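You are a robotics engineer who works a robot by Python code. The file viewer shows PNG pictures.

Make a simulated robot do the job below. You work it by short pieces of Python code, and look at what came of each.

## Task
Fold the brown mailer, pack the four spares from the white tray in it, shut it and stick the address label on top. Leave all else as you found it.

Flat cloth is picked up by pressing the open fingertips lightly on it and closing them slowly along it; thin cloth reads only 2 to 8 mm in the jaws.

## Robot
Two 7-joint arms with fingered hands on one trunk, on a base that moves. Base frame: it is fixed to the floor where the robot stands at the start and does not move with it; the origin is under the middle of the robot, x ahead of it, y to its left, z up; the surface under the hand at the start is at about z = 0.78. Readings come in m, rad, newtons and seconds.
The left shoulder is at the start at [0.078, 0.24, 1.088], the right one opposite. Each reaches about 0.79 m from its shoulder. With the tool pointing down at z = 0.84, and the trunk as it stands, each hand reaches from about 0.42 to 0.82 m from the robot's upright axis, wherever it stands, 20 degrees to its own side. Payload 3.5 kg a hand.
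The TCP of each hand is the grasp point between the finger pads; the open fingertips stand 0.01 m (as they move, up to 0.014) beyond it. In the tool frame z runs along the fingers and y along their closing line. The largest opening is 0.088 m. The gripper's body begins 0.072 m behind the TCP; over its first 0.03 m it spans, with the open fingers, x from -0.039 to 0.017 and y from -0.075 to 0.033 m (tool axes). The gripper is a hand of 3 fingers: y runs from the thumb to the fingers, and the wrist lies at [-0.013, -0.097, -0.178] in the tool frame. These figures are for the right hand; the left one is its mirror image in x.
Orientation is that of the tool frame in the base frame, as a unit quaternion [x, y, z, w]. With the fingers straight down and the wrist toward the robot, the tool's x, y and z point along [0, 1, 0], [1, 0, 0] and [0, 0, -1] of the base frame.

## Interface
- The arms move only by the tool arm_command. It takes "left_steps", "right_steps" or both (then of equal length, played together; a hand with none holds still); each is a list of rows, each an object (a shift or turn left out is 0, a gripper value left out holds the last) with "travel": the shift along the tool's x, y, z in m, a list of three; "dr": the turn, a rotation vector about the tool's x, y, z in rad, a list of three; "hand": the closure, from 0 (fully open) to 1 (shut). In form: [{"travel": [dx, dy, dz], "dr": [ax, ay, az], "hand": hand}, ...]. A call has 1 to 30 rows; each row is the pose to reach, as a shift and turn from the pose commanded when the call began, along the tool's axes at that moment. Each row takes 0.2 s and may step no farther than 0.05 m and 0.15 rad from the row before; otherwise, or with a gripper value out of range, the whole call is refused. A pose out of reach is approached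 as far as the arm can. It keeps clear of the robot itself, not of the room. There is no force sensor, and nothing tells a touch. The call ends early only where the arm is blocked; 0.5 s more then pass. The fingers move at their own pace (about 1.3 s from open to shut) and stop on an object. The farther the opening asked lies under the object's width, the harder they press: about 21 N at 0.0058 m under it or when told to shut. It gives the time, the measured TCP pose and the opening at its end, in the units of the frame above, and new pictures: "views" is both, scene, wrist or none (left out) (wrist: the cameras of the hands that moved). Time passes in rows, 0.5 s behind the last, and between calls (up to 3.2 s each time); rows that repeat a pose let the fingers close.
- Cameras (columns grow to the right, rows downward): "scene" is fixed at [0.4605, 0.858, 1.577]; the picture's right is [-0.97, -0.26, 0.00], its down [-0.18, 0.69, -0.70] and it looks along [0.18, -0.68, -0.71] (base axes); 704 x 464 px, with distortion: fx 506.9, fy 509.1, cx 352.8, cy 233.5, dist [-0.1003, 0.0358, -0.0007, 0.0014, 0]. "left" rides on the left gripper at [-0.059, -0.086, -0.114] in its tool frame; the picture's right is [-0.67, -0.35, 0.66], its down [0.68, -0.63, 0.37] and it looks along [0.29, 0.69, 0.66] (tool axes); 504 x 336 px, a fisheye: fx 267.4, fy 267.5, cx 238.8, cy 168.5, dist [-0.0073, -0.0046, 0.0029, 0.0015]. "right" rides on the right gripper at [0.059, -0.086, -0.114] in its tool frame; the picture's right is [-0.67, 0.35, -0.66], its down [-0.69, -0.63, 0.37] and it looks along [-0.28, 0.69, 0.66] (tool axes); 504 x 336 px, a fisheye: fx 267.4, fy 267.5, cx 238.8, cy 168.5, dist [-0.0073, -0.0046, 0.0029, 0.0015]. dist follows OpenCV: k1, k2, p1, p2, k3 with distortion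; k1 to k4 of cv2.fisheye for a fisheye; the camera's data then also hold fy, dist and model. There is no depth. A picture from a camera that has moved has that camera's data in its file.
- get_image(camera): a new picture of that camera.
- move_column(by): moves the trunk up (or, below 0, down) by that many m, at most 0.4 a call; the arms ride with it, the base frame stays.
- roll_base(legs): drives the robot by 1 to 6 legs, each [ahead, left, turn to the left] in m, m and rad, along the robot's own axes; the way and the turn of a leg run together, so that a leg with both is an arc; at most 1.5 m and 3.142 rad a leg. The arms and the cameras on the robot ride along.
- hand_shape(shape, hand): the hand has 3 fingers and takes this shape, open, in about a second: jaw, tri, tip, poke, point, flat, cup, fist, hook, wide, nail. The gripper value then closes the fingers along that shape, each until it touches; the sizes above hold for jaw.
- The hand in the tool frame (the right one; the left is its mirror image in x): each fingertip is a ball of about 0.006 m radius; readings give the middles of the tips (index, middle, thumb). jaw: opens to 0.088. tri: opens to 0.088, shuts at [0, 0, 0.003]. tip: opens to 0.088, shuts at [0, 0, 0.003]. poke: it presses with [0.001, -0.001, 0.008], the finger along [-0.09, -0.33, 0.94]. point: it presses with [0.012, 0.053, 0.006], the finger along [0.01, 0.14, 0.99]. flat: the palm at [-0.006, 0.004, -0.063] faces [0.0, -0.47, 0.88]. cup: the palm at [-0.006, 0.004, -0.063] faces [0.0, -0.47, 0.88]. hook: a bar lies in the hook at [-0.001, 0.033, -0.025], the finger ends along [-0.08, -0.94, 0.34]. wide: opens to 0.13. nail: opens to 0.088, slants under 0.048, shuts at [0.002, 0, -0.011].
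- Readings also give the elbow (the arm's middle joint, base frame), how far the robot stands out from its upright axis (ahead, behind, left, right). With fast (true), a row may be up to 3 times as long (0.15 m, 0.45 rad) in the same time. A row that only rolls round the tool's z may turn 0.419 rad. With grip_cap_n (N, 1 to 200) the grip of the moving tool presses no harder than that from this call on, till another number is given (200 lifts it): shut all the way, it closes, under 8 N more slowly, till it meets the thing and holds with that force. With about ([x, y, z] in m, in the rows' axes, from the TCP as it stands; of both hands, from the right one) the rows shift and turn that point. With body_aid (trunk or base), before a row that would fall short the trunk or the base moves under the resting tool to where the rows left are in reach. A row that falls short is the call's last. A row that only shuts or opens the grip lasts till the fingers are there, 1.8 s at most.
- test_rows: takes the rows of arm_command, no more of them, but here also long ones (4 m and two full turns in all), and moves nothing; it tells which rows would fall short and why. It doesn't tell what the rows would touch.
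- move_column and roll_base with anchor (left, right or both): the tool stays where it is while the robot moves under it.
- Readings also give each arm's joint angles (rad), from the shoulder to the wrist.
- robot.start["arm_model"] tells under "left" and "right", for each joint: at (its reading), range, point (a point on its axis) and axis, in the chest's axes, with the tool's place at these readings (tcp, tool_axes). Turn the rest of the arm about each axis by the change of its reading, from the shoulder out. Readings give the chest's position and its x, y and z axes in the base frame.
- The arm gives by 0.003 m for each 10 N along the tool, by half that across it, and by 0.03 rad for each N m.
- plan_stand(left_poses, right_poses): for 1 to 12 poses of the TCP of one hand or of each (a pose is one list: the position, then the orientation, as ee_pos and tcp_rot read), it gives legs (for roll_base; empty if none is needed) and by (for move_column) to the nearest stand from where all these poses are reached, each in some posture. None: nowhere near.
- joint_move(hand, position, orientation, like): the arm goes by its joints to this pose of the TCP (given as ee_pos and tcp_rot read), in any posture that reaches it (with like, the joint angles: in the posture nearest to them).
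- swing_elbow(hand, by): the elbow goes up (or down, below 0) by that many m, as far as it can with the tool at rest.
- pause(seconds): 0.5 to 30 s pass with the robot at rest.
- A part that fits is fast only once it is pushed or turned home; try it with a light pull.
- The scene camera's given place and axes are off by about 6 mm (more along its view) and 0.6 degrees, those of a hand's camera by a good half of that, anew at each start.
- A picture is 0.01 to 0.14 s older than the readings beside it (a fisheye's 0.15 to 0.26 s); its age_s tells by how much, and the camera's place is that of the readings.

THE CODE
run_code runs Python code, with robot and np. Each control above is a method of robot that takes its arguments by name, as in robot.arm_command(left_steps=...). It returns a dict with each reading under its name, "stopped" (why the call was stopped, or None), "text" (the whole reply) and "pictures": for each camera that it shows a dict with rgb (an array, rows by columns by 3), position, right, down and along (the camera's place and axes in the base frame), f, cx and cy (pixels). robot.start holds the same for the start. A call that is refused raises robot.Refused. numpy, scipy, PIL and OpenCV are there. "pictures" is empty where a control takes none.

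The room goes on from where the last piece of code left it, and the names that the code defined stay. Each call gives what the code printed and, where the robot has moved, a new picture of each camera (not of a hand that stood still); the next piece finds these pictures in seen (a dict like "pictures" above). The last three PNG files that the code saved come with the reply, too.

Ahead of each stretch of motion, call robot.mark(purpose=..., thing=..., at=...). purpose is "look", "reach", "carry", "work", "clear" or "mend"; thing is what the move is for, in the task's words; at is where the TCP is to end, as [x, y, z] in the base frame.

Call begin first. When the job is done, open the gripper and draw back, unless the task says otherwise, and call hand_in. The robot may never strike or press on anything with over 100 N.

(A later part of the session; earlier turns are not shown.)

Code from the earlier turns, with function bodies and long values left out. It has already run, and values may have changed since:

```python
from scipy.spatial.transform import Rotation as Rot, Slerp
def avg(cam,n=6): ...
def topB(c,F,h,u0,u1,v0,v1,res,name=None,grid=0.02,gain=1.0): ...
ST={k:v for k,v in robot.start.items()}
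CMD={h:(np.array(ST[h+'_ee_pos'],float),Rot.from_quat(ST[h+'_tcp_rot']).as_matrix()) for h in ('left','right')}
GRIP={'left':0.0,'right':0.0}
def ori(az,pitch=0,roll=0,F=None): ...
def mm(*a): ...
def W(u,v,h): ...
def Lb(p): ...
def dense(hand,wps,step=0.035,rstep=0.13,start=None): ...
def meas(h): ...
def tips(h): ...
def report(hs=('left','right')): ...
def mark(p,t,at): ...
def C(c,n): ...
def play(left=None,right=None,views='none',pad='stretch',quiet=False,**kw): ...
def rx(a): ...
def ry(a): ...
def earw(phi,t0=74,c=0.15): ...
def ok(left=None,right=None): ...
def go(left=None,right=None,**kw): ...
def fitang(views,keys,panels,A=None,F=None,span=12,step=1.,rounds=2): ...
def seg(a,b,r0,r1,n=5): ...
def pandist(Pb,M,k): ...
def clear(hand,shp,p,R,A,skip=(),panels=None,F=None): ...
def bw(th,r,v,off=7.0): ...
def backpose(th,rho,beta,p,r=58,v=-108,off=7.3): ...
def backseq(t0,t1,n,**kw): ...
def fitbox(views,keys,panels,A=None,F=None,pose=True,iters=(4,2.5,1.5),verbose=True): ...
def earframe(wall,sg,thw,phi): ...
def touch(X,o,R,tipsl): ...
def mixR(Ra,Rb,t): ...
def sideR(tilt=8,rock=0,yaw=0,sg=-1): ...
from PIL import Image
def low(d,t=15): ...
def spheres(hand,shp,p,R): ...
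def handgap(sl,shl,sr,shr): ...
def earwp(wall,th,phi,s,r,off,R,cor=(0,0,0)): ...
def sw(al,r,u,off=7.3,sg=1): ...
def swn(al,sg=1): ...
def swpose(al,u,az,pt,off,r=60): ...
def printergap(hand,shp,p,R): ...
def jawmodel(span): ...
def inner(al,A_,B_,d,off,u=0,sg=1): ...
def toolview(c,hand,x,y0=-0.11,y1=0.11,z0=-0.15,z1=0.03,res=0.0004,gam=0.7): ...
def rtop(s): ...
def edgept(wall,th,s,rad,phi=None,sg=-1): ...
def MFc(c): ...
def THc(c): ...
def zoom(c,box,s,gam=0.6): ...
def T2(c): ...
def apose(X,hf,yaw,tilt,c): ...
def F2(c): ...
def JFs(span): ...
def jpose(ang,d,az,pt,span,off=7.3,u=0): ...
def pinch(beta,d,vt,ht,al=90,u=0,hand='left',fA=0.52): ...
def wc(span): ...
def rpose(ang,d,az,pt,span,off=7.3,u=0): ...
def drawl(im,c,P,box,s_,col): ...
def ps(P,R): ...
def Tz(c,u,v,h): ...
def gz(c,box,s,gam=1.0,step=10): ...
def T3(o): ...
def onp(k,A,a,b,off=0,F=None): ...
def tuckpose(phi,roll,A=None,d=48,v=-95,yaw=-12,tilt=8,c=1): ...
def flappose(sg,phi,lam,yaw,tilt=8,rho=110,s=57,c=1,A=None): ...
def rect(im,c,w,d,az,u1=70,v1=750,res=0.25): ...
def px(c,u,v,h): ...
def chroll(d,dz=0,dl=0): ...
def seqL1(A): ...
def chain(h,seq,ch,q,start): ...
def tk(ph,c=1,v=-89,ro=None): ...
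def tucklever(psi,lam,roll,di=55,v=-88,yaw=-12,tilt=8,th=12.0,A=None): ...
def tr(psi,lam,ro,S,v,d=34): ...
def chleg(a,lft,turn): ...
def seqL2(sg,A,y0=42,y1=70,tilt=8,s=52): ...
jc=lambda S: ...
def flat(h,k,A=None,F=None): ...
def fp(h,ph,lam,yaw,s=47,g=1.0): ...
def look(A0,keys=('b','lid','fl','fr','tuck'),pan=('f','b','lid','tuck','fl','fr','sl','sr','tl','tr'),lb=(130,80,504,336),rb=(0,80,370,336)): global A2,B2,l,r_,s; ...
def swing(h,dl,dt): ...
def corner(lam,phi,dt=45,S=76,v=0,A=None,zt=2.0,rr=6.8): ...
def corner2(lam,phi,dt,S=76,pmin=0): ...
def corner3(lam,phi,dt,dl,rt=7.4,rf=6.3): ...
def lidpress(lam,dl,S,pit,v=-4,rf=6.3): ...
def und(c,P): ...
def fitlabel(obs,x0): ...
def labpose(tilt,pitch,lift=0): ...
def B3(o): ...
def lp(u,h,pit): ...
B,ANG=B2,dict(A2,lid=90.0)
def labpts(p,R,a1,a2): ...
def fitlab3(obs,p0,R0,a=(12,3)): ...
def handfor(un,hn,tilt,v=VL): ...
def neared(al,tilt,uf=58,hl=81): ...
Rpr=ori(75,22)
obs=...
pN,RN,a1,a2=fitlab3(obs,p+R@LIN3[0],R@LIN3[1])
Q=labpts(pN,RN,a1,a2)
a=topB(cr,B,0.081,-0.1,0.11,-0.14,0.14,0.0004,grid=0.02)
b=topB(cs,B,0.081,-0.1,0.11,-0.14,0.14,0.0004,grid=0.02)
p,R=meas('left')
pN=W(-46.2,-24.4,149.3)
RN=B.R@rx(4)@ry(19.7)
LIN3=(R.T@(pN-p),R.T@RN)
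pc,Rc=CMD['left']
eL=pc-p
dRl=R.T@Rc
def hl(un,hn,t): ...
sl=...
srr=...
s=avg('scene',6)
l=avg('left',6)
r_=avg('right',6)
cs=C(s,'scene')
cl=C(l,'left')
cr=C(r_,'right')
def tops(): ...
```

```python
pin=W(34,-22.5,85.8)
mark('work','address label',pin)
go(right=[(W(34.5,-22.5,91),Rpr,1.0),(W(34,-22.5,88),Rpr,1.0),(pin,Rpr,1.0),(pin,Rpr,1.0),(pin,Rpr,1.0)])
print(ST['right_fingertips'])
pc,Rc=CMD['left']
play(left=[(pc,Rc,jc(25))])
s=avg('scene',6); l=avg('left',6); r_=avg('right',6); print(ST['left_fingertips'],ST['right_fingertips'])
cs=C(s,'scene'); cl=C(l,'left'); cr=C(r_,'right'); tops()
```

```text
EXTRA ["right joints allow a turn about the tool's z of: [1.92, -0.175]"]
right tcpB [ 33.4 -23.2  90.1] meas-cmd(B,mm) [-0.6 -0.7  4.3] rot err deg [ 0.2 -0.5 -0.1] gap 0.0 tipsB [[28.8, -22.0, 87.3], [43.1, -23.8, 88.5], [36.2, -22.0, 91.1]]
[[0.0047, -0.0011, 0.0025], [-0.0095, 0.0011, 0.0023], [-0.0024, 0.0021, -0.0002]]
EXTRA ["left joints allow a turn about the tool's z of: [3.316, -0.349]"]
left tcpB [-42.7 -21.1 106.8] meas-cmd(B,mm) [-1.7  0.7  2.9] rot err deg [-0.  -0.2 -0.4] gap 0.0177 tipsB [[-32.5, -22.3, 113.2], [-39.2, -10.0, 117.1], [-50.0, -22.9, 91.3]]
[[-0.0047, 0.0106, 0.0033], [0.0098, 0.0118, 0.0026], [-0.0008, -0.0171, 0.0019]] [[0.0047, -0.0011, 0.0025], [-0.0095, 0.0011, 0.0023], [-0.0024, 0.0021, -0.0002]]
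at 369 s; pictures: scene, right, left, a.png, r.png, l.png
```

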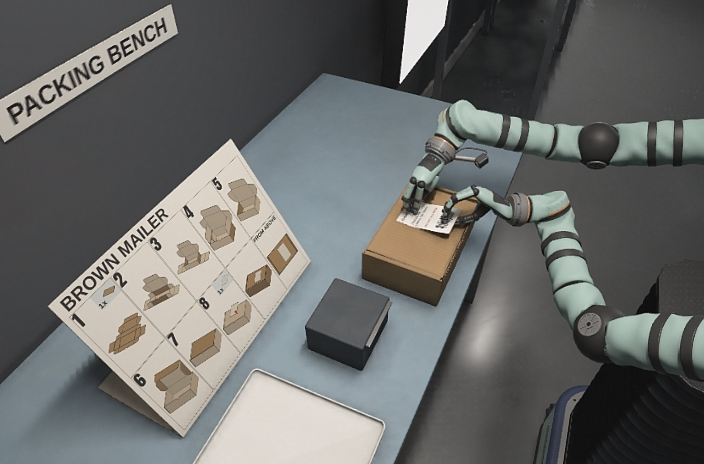

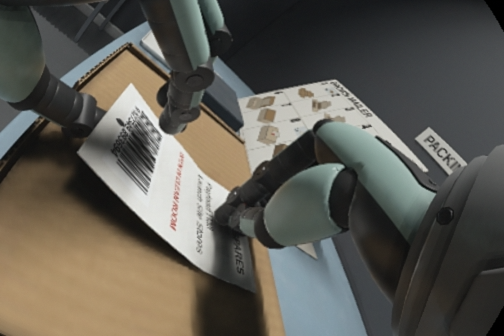

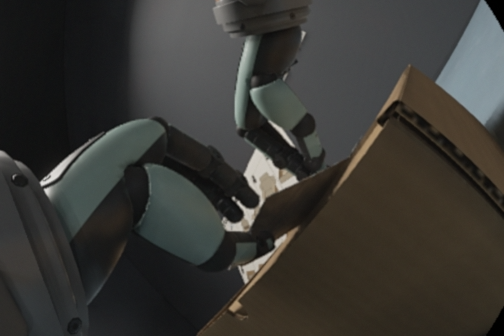

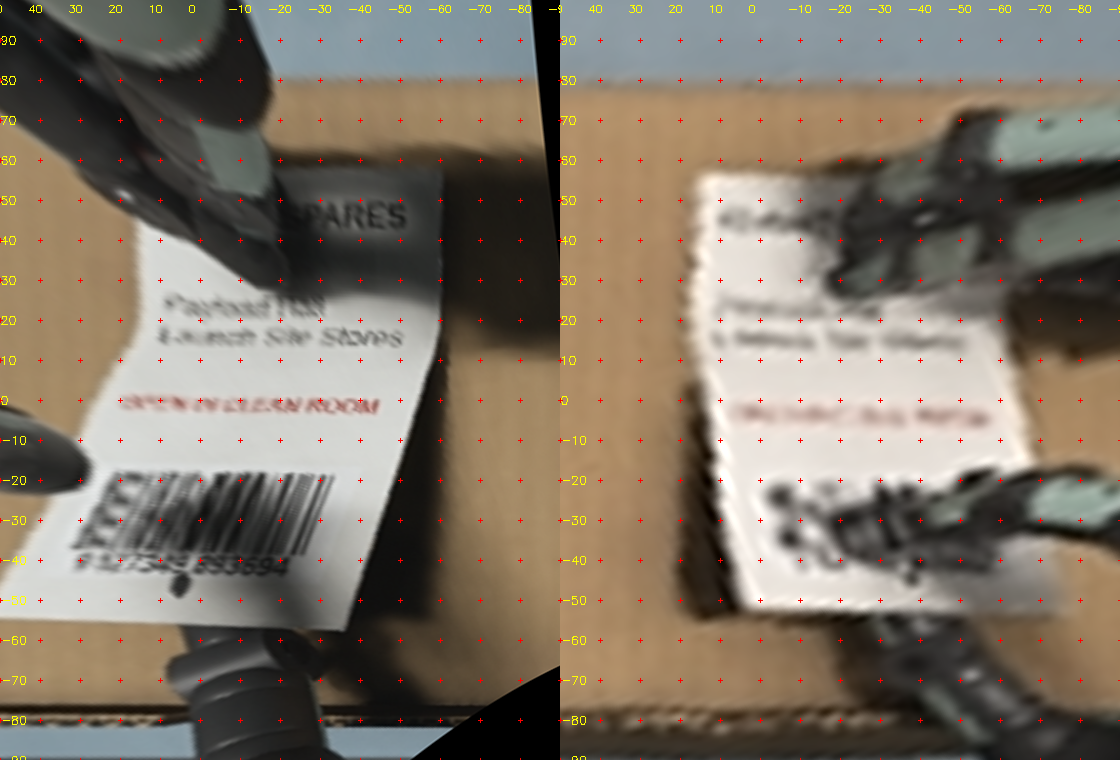

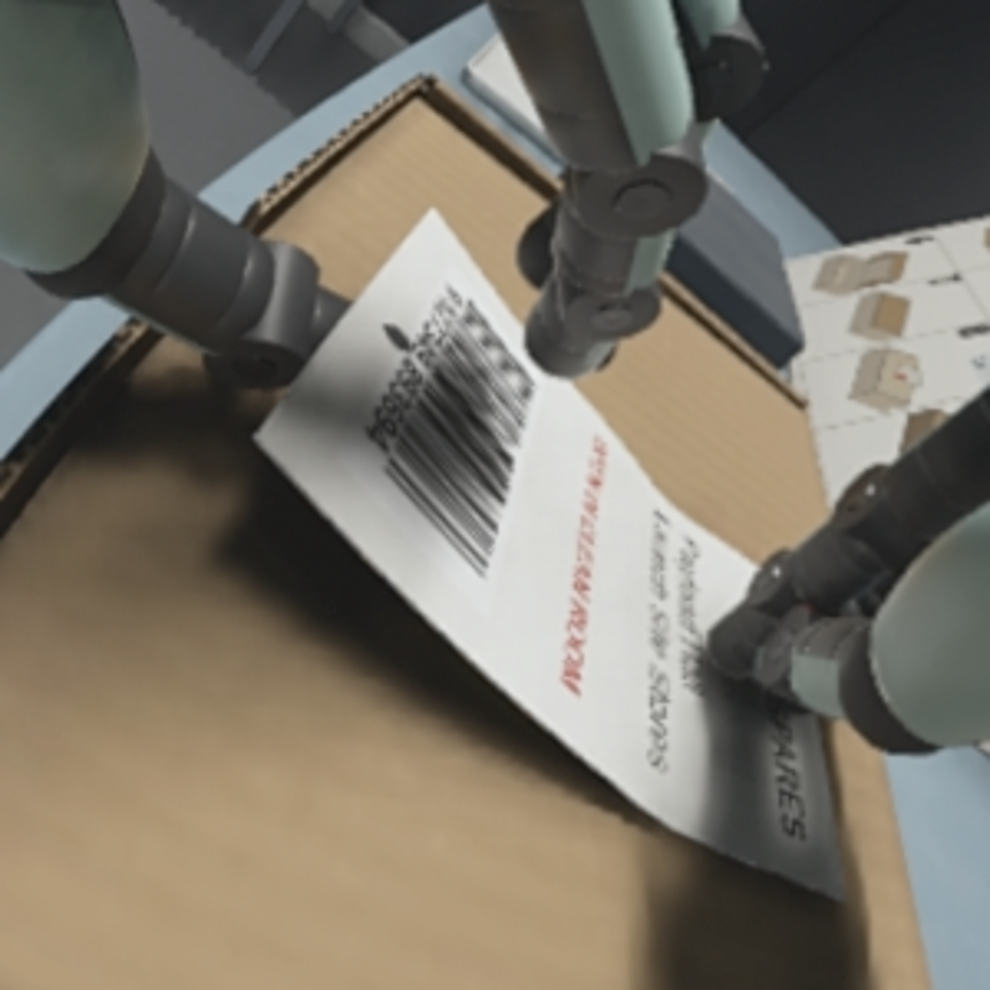

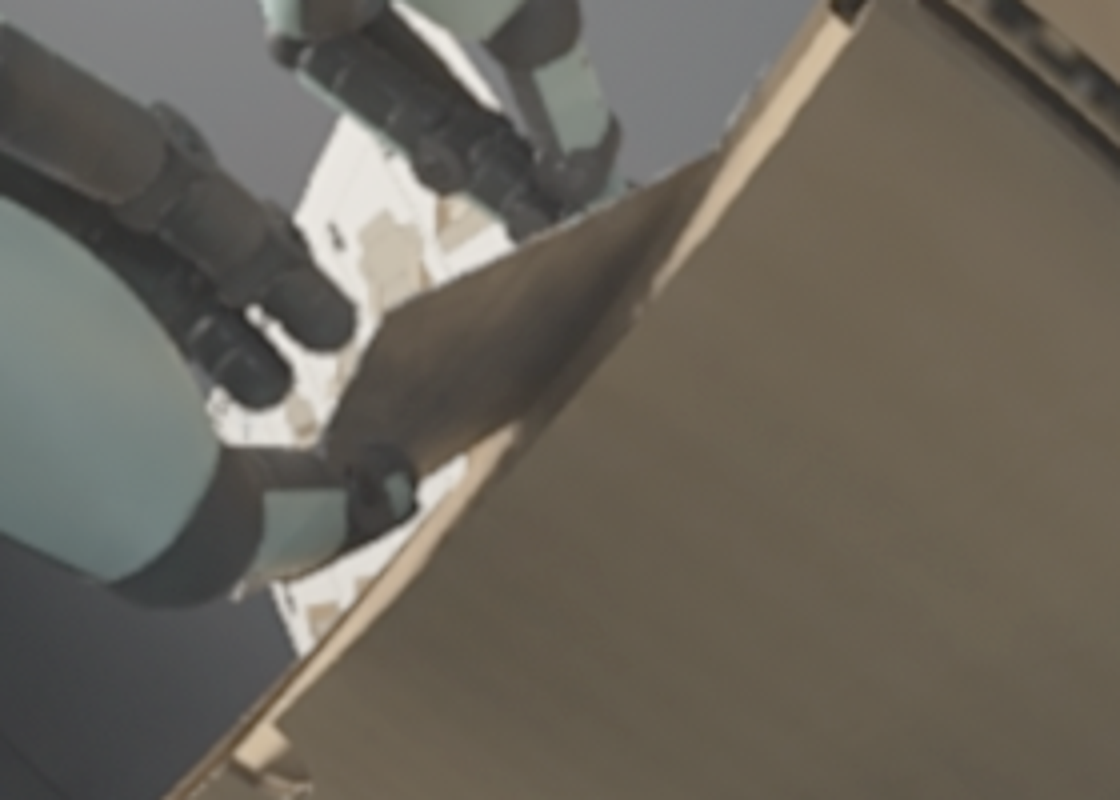

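```python
s_prev,r_prev=s,r_
pc,Rc=CMD['left']; g=GRIP['left']
mark('clear','address label',pc+B.R@mm(-40,0,6))
go(left=[(pc+B.R@mm(-2.5,0,0),Rc,g),(pc+B.R@mm(-5,0,0),Rc,g)])
report(('right',))
s=avg('scene',6); l=avg('left',6); r_=avg('right',6); print(ST['left_fingertips'],ST['right_fingertips'])
cs=C(s,'scene'); cl=C(l,'left'); cr=C(r_,'right'); tops()
```

```text
EXTRA ["left joints allow a turn about the tool's z of: [3.316, -0.349]"]
left tcpB [-46.4 -22.1 104.9] meas-cmd(B,mm) [-0.3 -0.3  1. ] rot err deg [-0.  -0.2 -0.4] gap 0.0111 tipsB [[-36.2, -23.3, 111.3], [-42.9, -11.0, 115.2], [-51.6, -22.5, 92.2]]
right tcpB [ 33.5 -23.1  90.1] meas-cmd(B,mm) [-0.5 -0.6  4.3] rot err deg [ 0.2 -0.5 -0.1] gap 0.0 tipsB [[28.9, -22.0, 87.3], [43.2, -23.8, 88.5], [36.3, -22.0, 91.1]]
[[-0.0047, 0.0106, 0.0033], [0.0098, 0.0118, 0.0026], [-0.0001, -0.0135, 0.0027]] [[0.0047, -0.0011, 0.0025], [-0.0095, 0.0011, 0.0023], [-0.0024, 0.0021, -0.0002]]
at 371 s; pictures: scene, left, a.png, r.png, l.png
```

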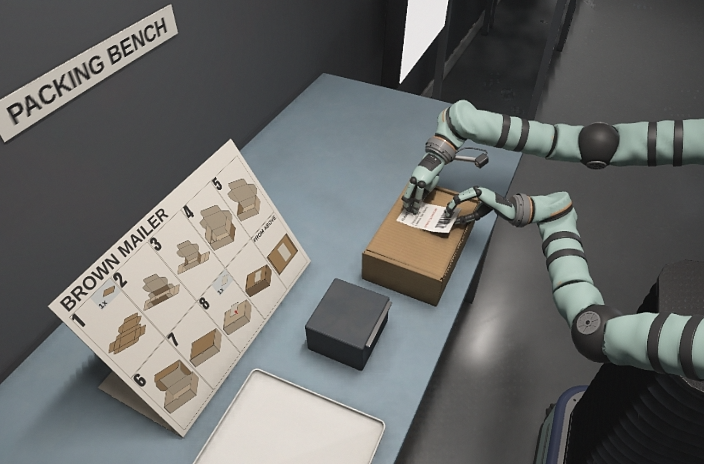

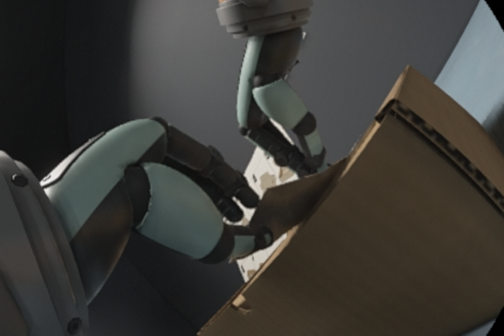

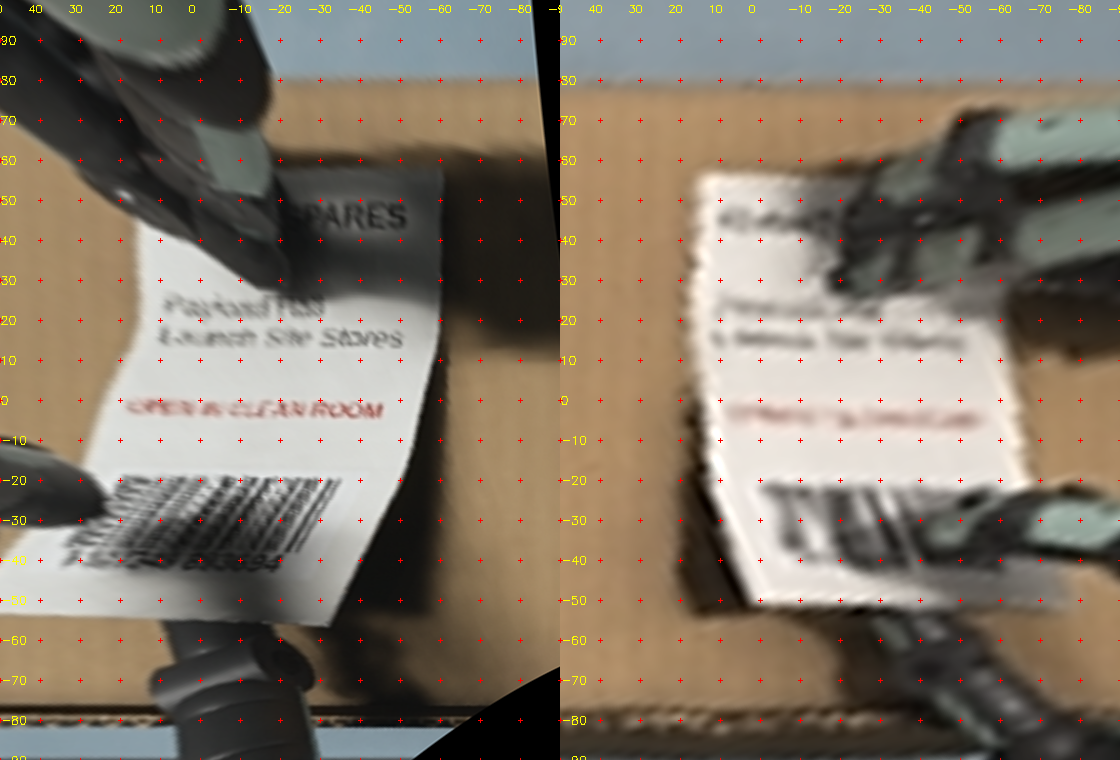

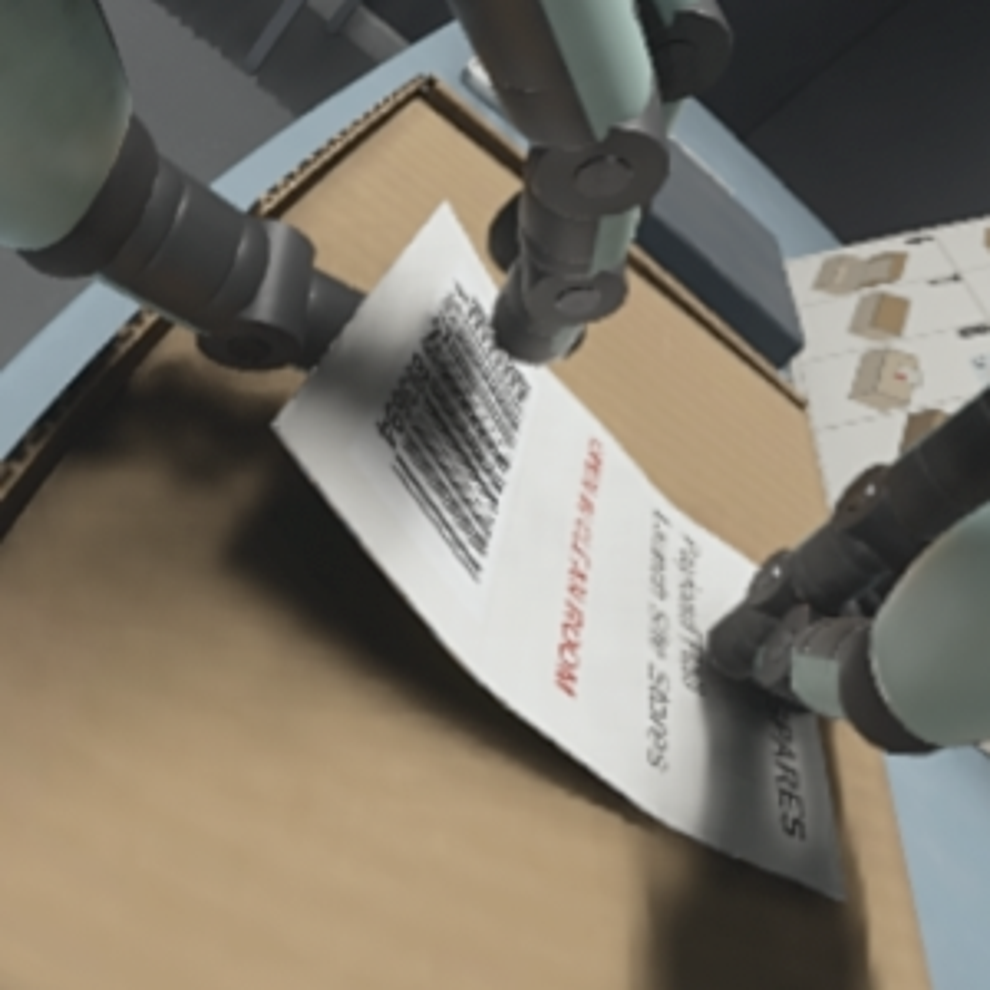

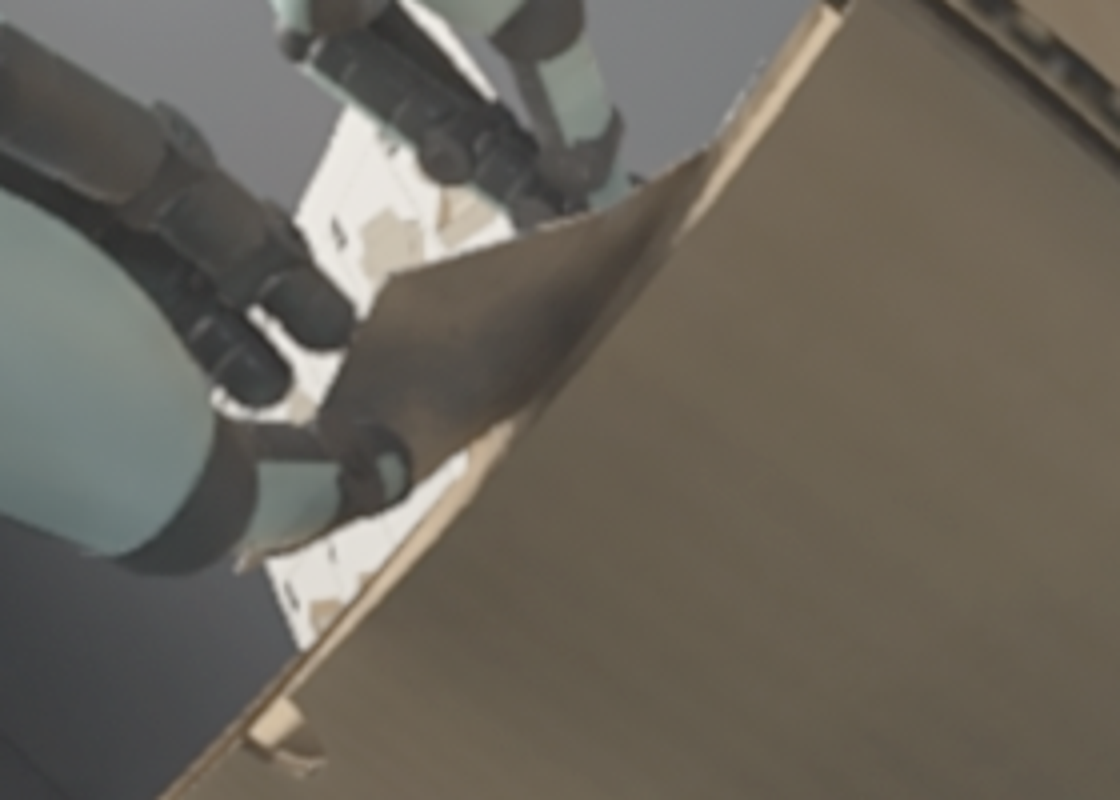

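```python
pc,Rc=CMD['left']
go(left=[(pc+B.R@mm(-2.7*i,0,0.3*i),Rc,g) for i in(1,2,3)])
s=avg('scene',6); l=avg('left',6); r_=avg('right',6); print(ST['left_fingertips'],ST['right_fingertips']); report(('right',))
cs=C(s,'scene'); cl=C(l,'left'); cr=C(r_,'right'); tops()
```

```text
EXTRA ["left joints allow a turn about the tool's z of: [3.316, -0.349]"]
left tcpB [-54.6 -22.  105.6] meas-cmd(B,mm) [-0.5 -0.2  0.8] rot err deg [-0.  -0.2 -0.4] gap 0.0111 tipsB [[-44.5, -23.2, 112.0], [-51.1, -10.8, 115.9], [-59.8, -22.3, 92.9]]
[[-0.0047, 0.0106, 0.0033], [0.0098, 0.0118, 0.0026], [-0.0001, -0.0135, 0.0027]] [[0.0047, -0.0011, 0.0025], [-0.0095, 0.0011, 0.0023], [-0.0024, 0.0021, -0.0002]]
right tcpB [ 33.4 -23.2  90.1] meas-cmd(B,mm) [-0.6 -0.7  4.3] rot err deg [ 0.2 -0.5 -0.1] gap 0.0 tipsB [[28.8, -22.0, 87.3], [43.1, -23.8, 88.5], [36.2, -22.0, 91.1]]
at 372 s; pictures: scene, left, a.png, r.png, l.png
```

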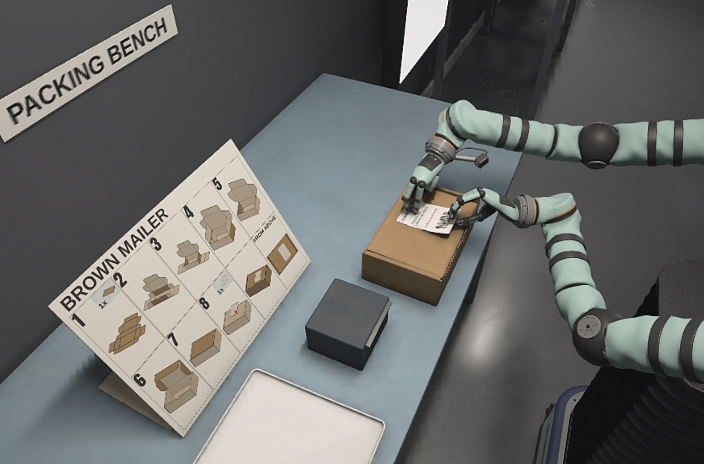

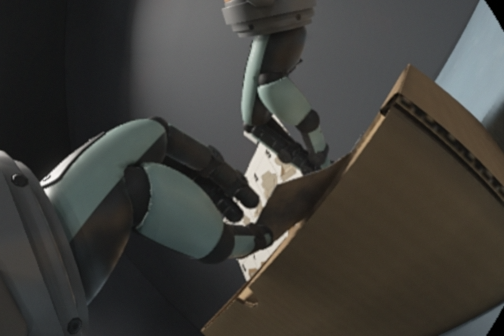

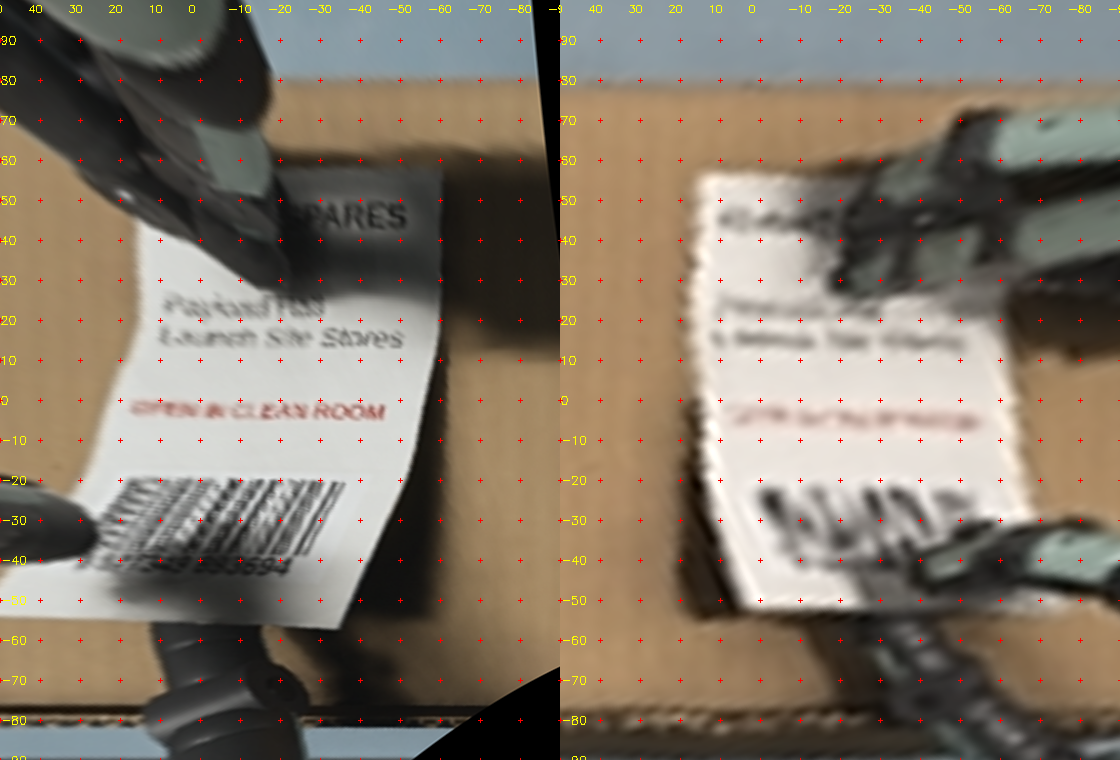

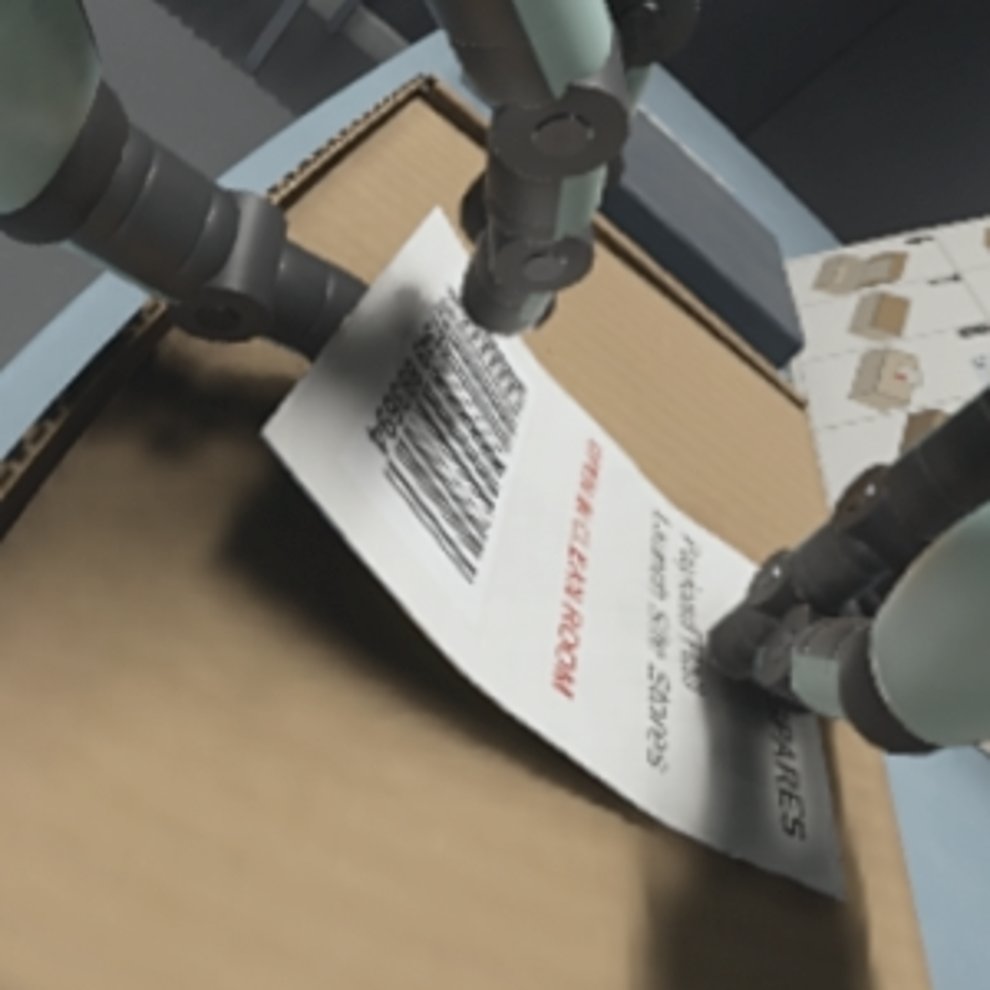

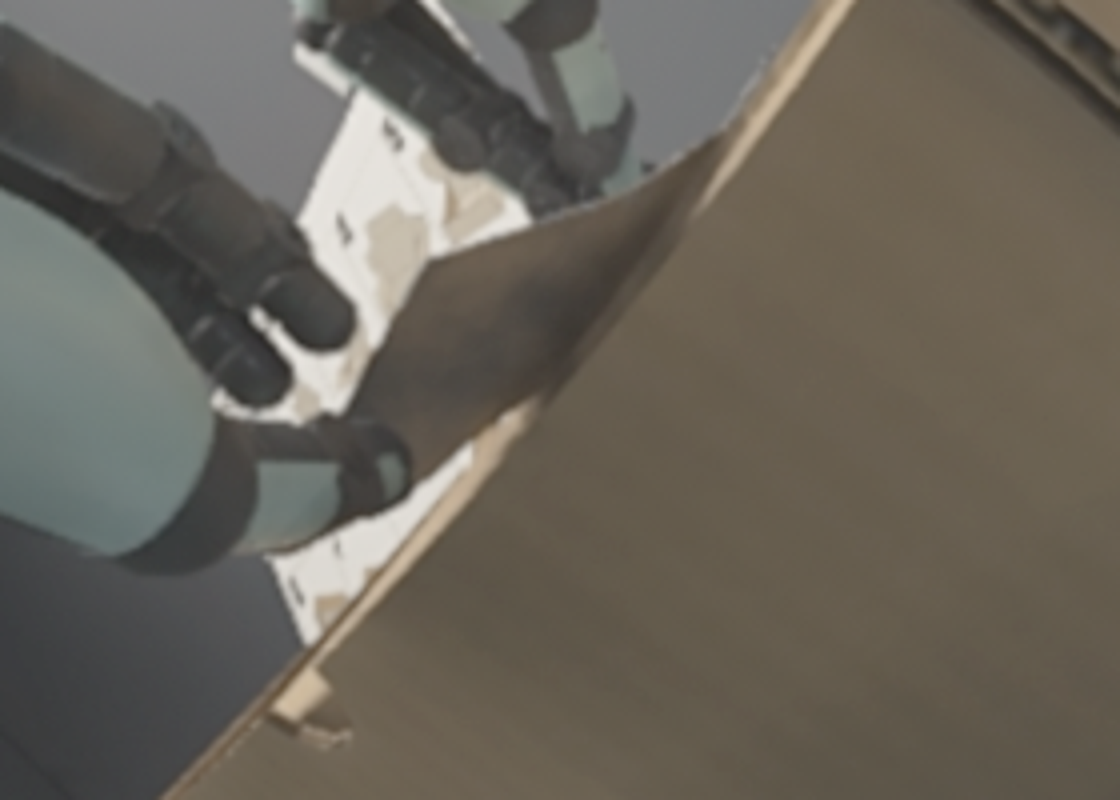

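```python
pc,Rc=CMD['left']
go(left=[(pc+B.R@mm(-d,0,0.15*d),Rc,g) for d in(4,9,17,28)])
s=avg('scene',6); l=avg('left',6); r_=avg('right',6); report(('right',))
cs=C(s,'scene'); cl=C(l,'left'); cr=C(r_,'right'); tops()
```

```text
EXTRA ["left joints allow a turn about the tool's z of: [3.665, -0.349]"]
left tcpB [-83.9 -21.8 110.2] meas-cmd(B,mm) [-1.8  0.   1.2] rot err deg [ 0.  -0.1 -0.4] gap 0.0111 tipsB [[-73.7, -23.0, 116.5], [-80.4, -10.7, 120.5], [-89.1, -22.1, 97.5]]
right tcpB [ 33.5 -23.1  90.1] meas-cmd(B,mm) [-0.5 -0.6  4.3] rot err deg [ 0.2 -0.5 -0.2] gap 0.0 tipsB [[28.9, -22.0, 87.3], [43.2, -23.8, 88.5], [36.3, -22.0, 91.1]]
at 373 s; pictures: scene, left, a.png, r.png, l.png
```

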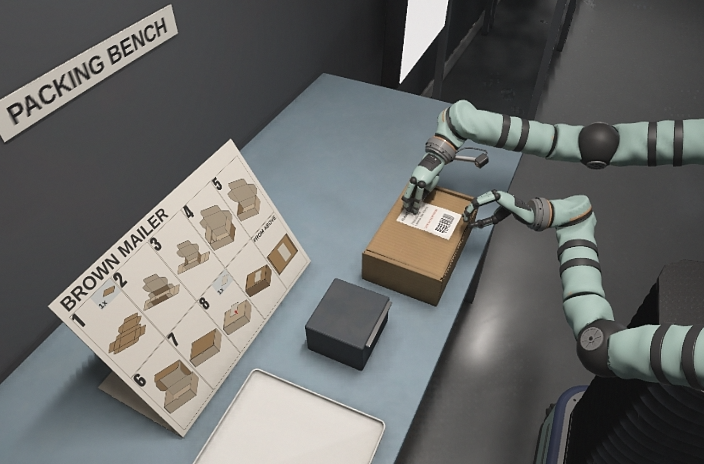

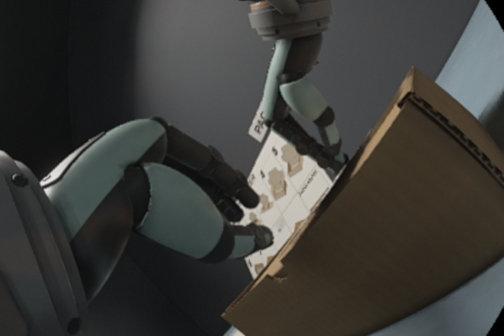

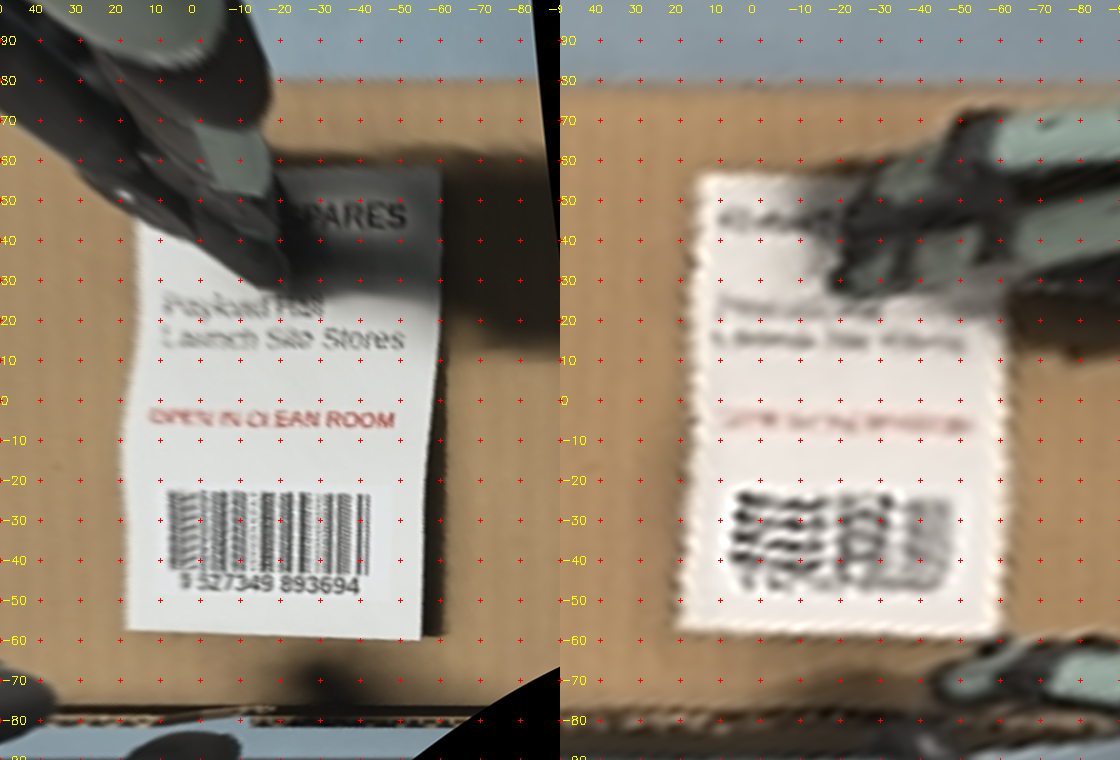

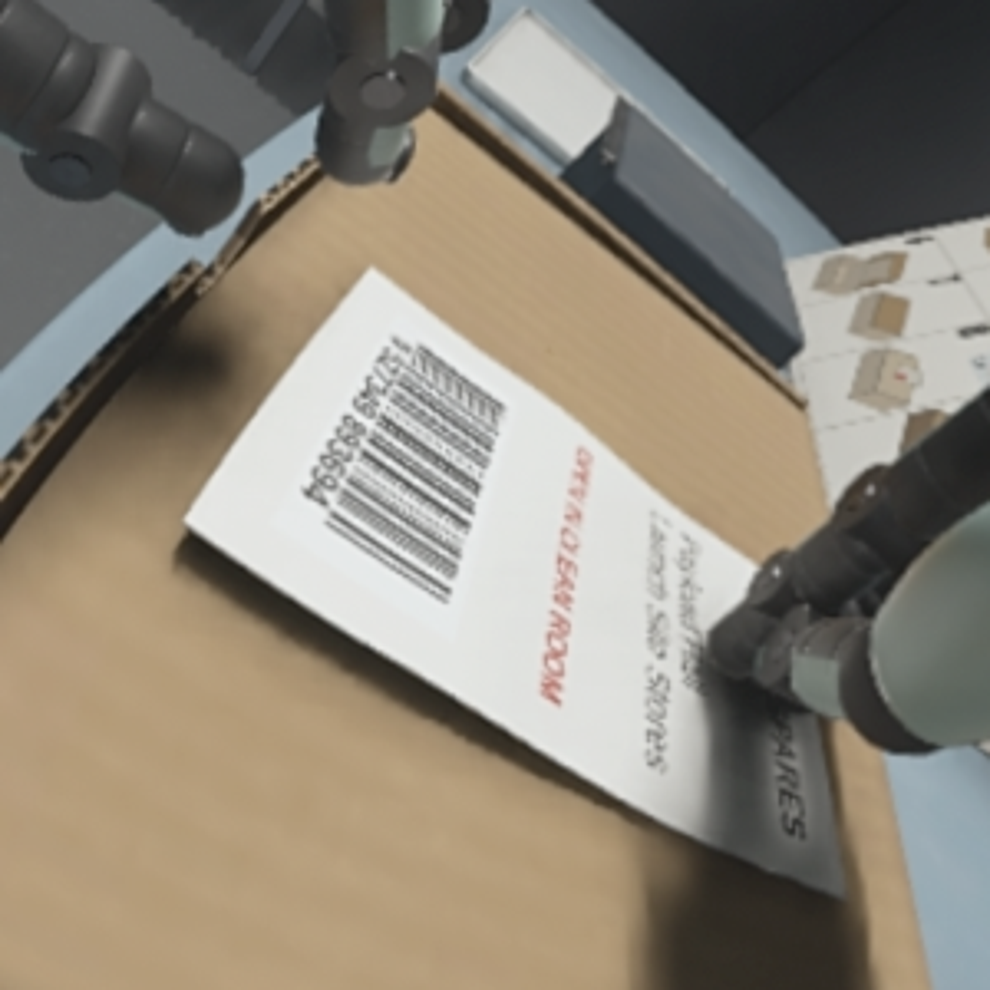

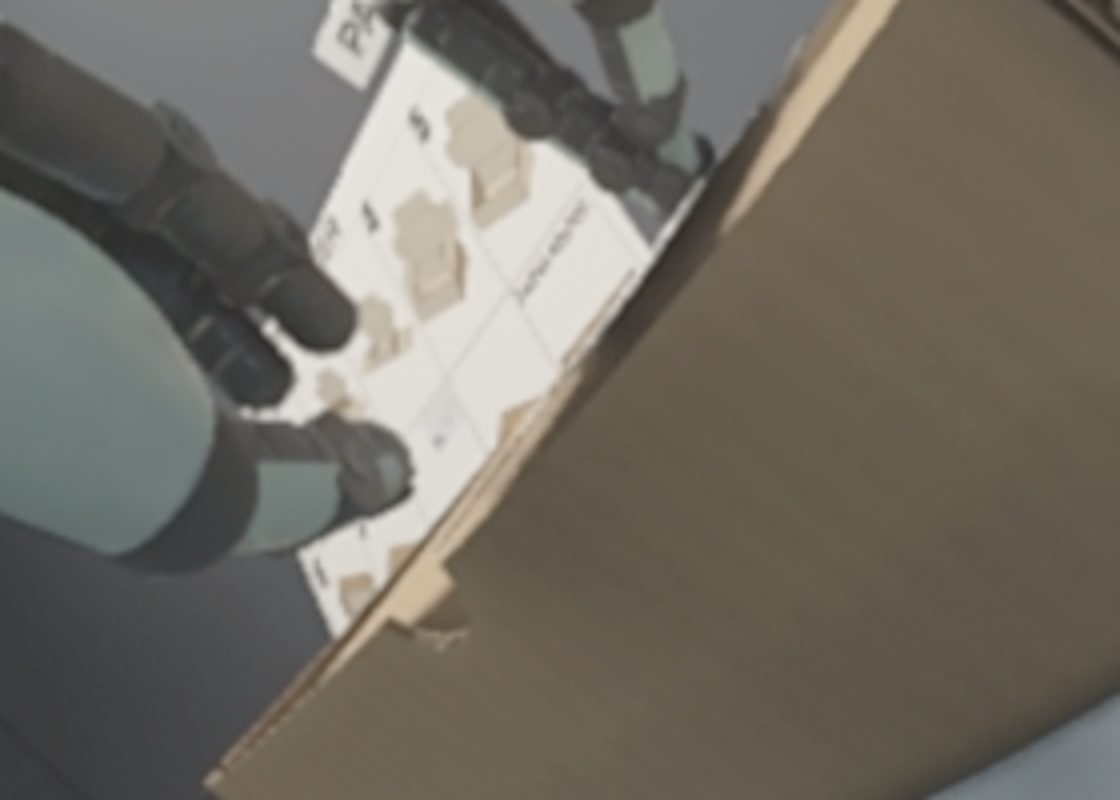

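```python
pc,Rc=CMD['left']; Rl=ori(5,55)
sl=dense('left',[(W(-125,20,135),mixR(Rc,Rl,0.3),jc(55),0.03),(W(-160,200,175),Rl,0.0,0.04)])
hs=lambda u:86.6-0.031*(34-u)
srr=[(W(34,-22.5,hs(34)),Rpr,1.0)]+[(W(u,-22.3,hs(u)),Rpr,1.0) for u in np.linspace(34,6,len(sl))[1:]]
print(len(sl),handgap(sl,jawmodel(.06),srr,jawmodel(.012)))
mark('work','address label',W(-48,-22,hs(-48)))
go(left=sl,right=srr)
s=avg('scene',6); l=avg('left',6); r_=avg('right',6); print(ST['right_fingertips'])
cs=C(s,'scene'); cl=C(l,'left'); cr=C(r_,'right'); tops()
Image.fromarray(zoom(l,(300,40,504,300),4,0.6)).save('l.png')
```

```text
8 [80, 99, 114, 135, 159, 186, 215, 247]
EXTRA ["left joints allow a turn about the tool's z of: [6.283, -1.745]", "right joints allow a turn about the tool's z of: [2.967, -0.349]"]
left tcpB [-161.2  201.6  175.9] meas-cmd(B,mm) [-1.2  1.6  0.9] rot err deg [-0.1 -0.1 -0. ] gap 0.0863 tipsB [[-132.4, 198.5, 212.1], [-130.2, 213.5, 215.5], [-188.8, 199.1, 134.2]]
right tcpB [  6.2 -20.1  89.5] meas-cmd(B,mm) [0.2 2.2 3.8] rot err deg [ 0.1 -0.3 -0.2] gap 0.0 tipsB [[1.7, -19.0, 86.7], [15.9, -20.8, 87.8], [9.0, -19.0, 90.5]]
[[0.0047, -0.0011, 0.0025], [-0.0095, 0.0011, 0.0023], [-0.0024, 0.0021, -0.0002]]
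at 375 s; pictures: scene, right, left, a.png, r.png, l.png
```

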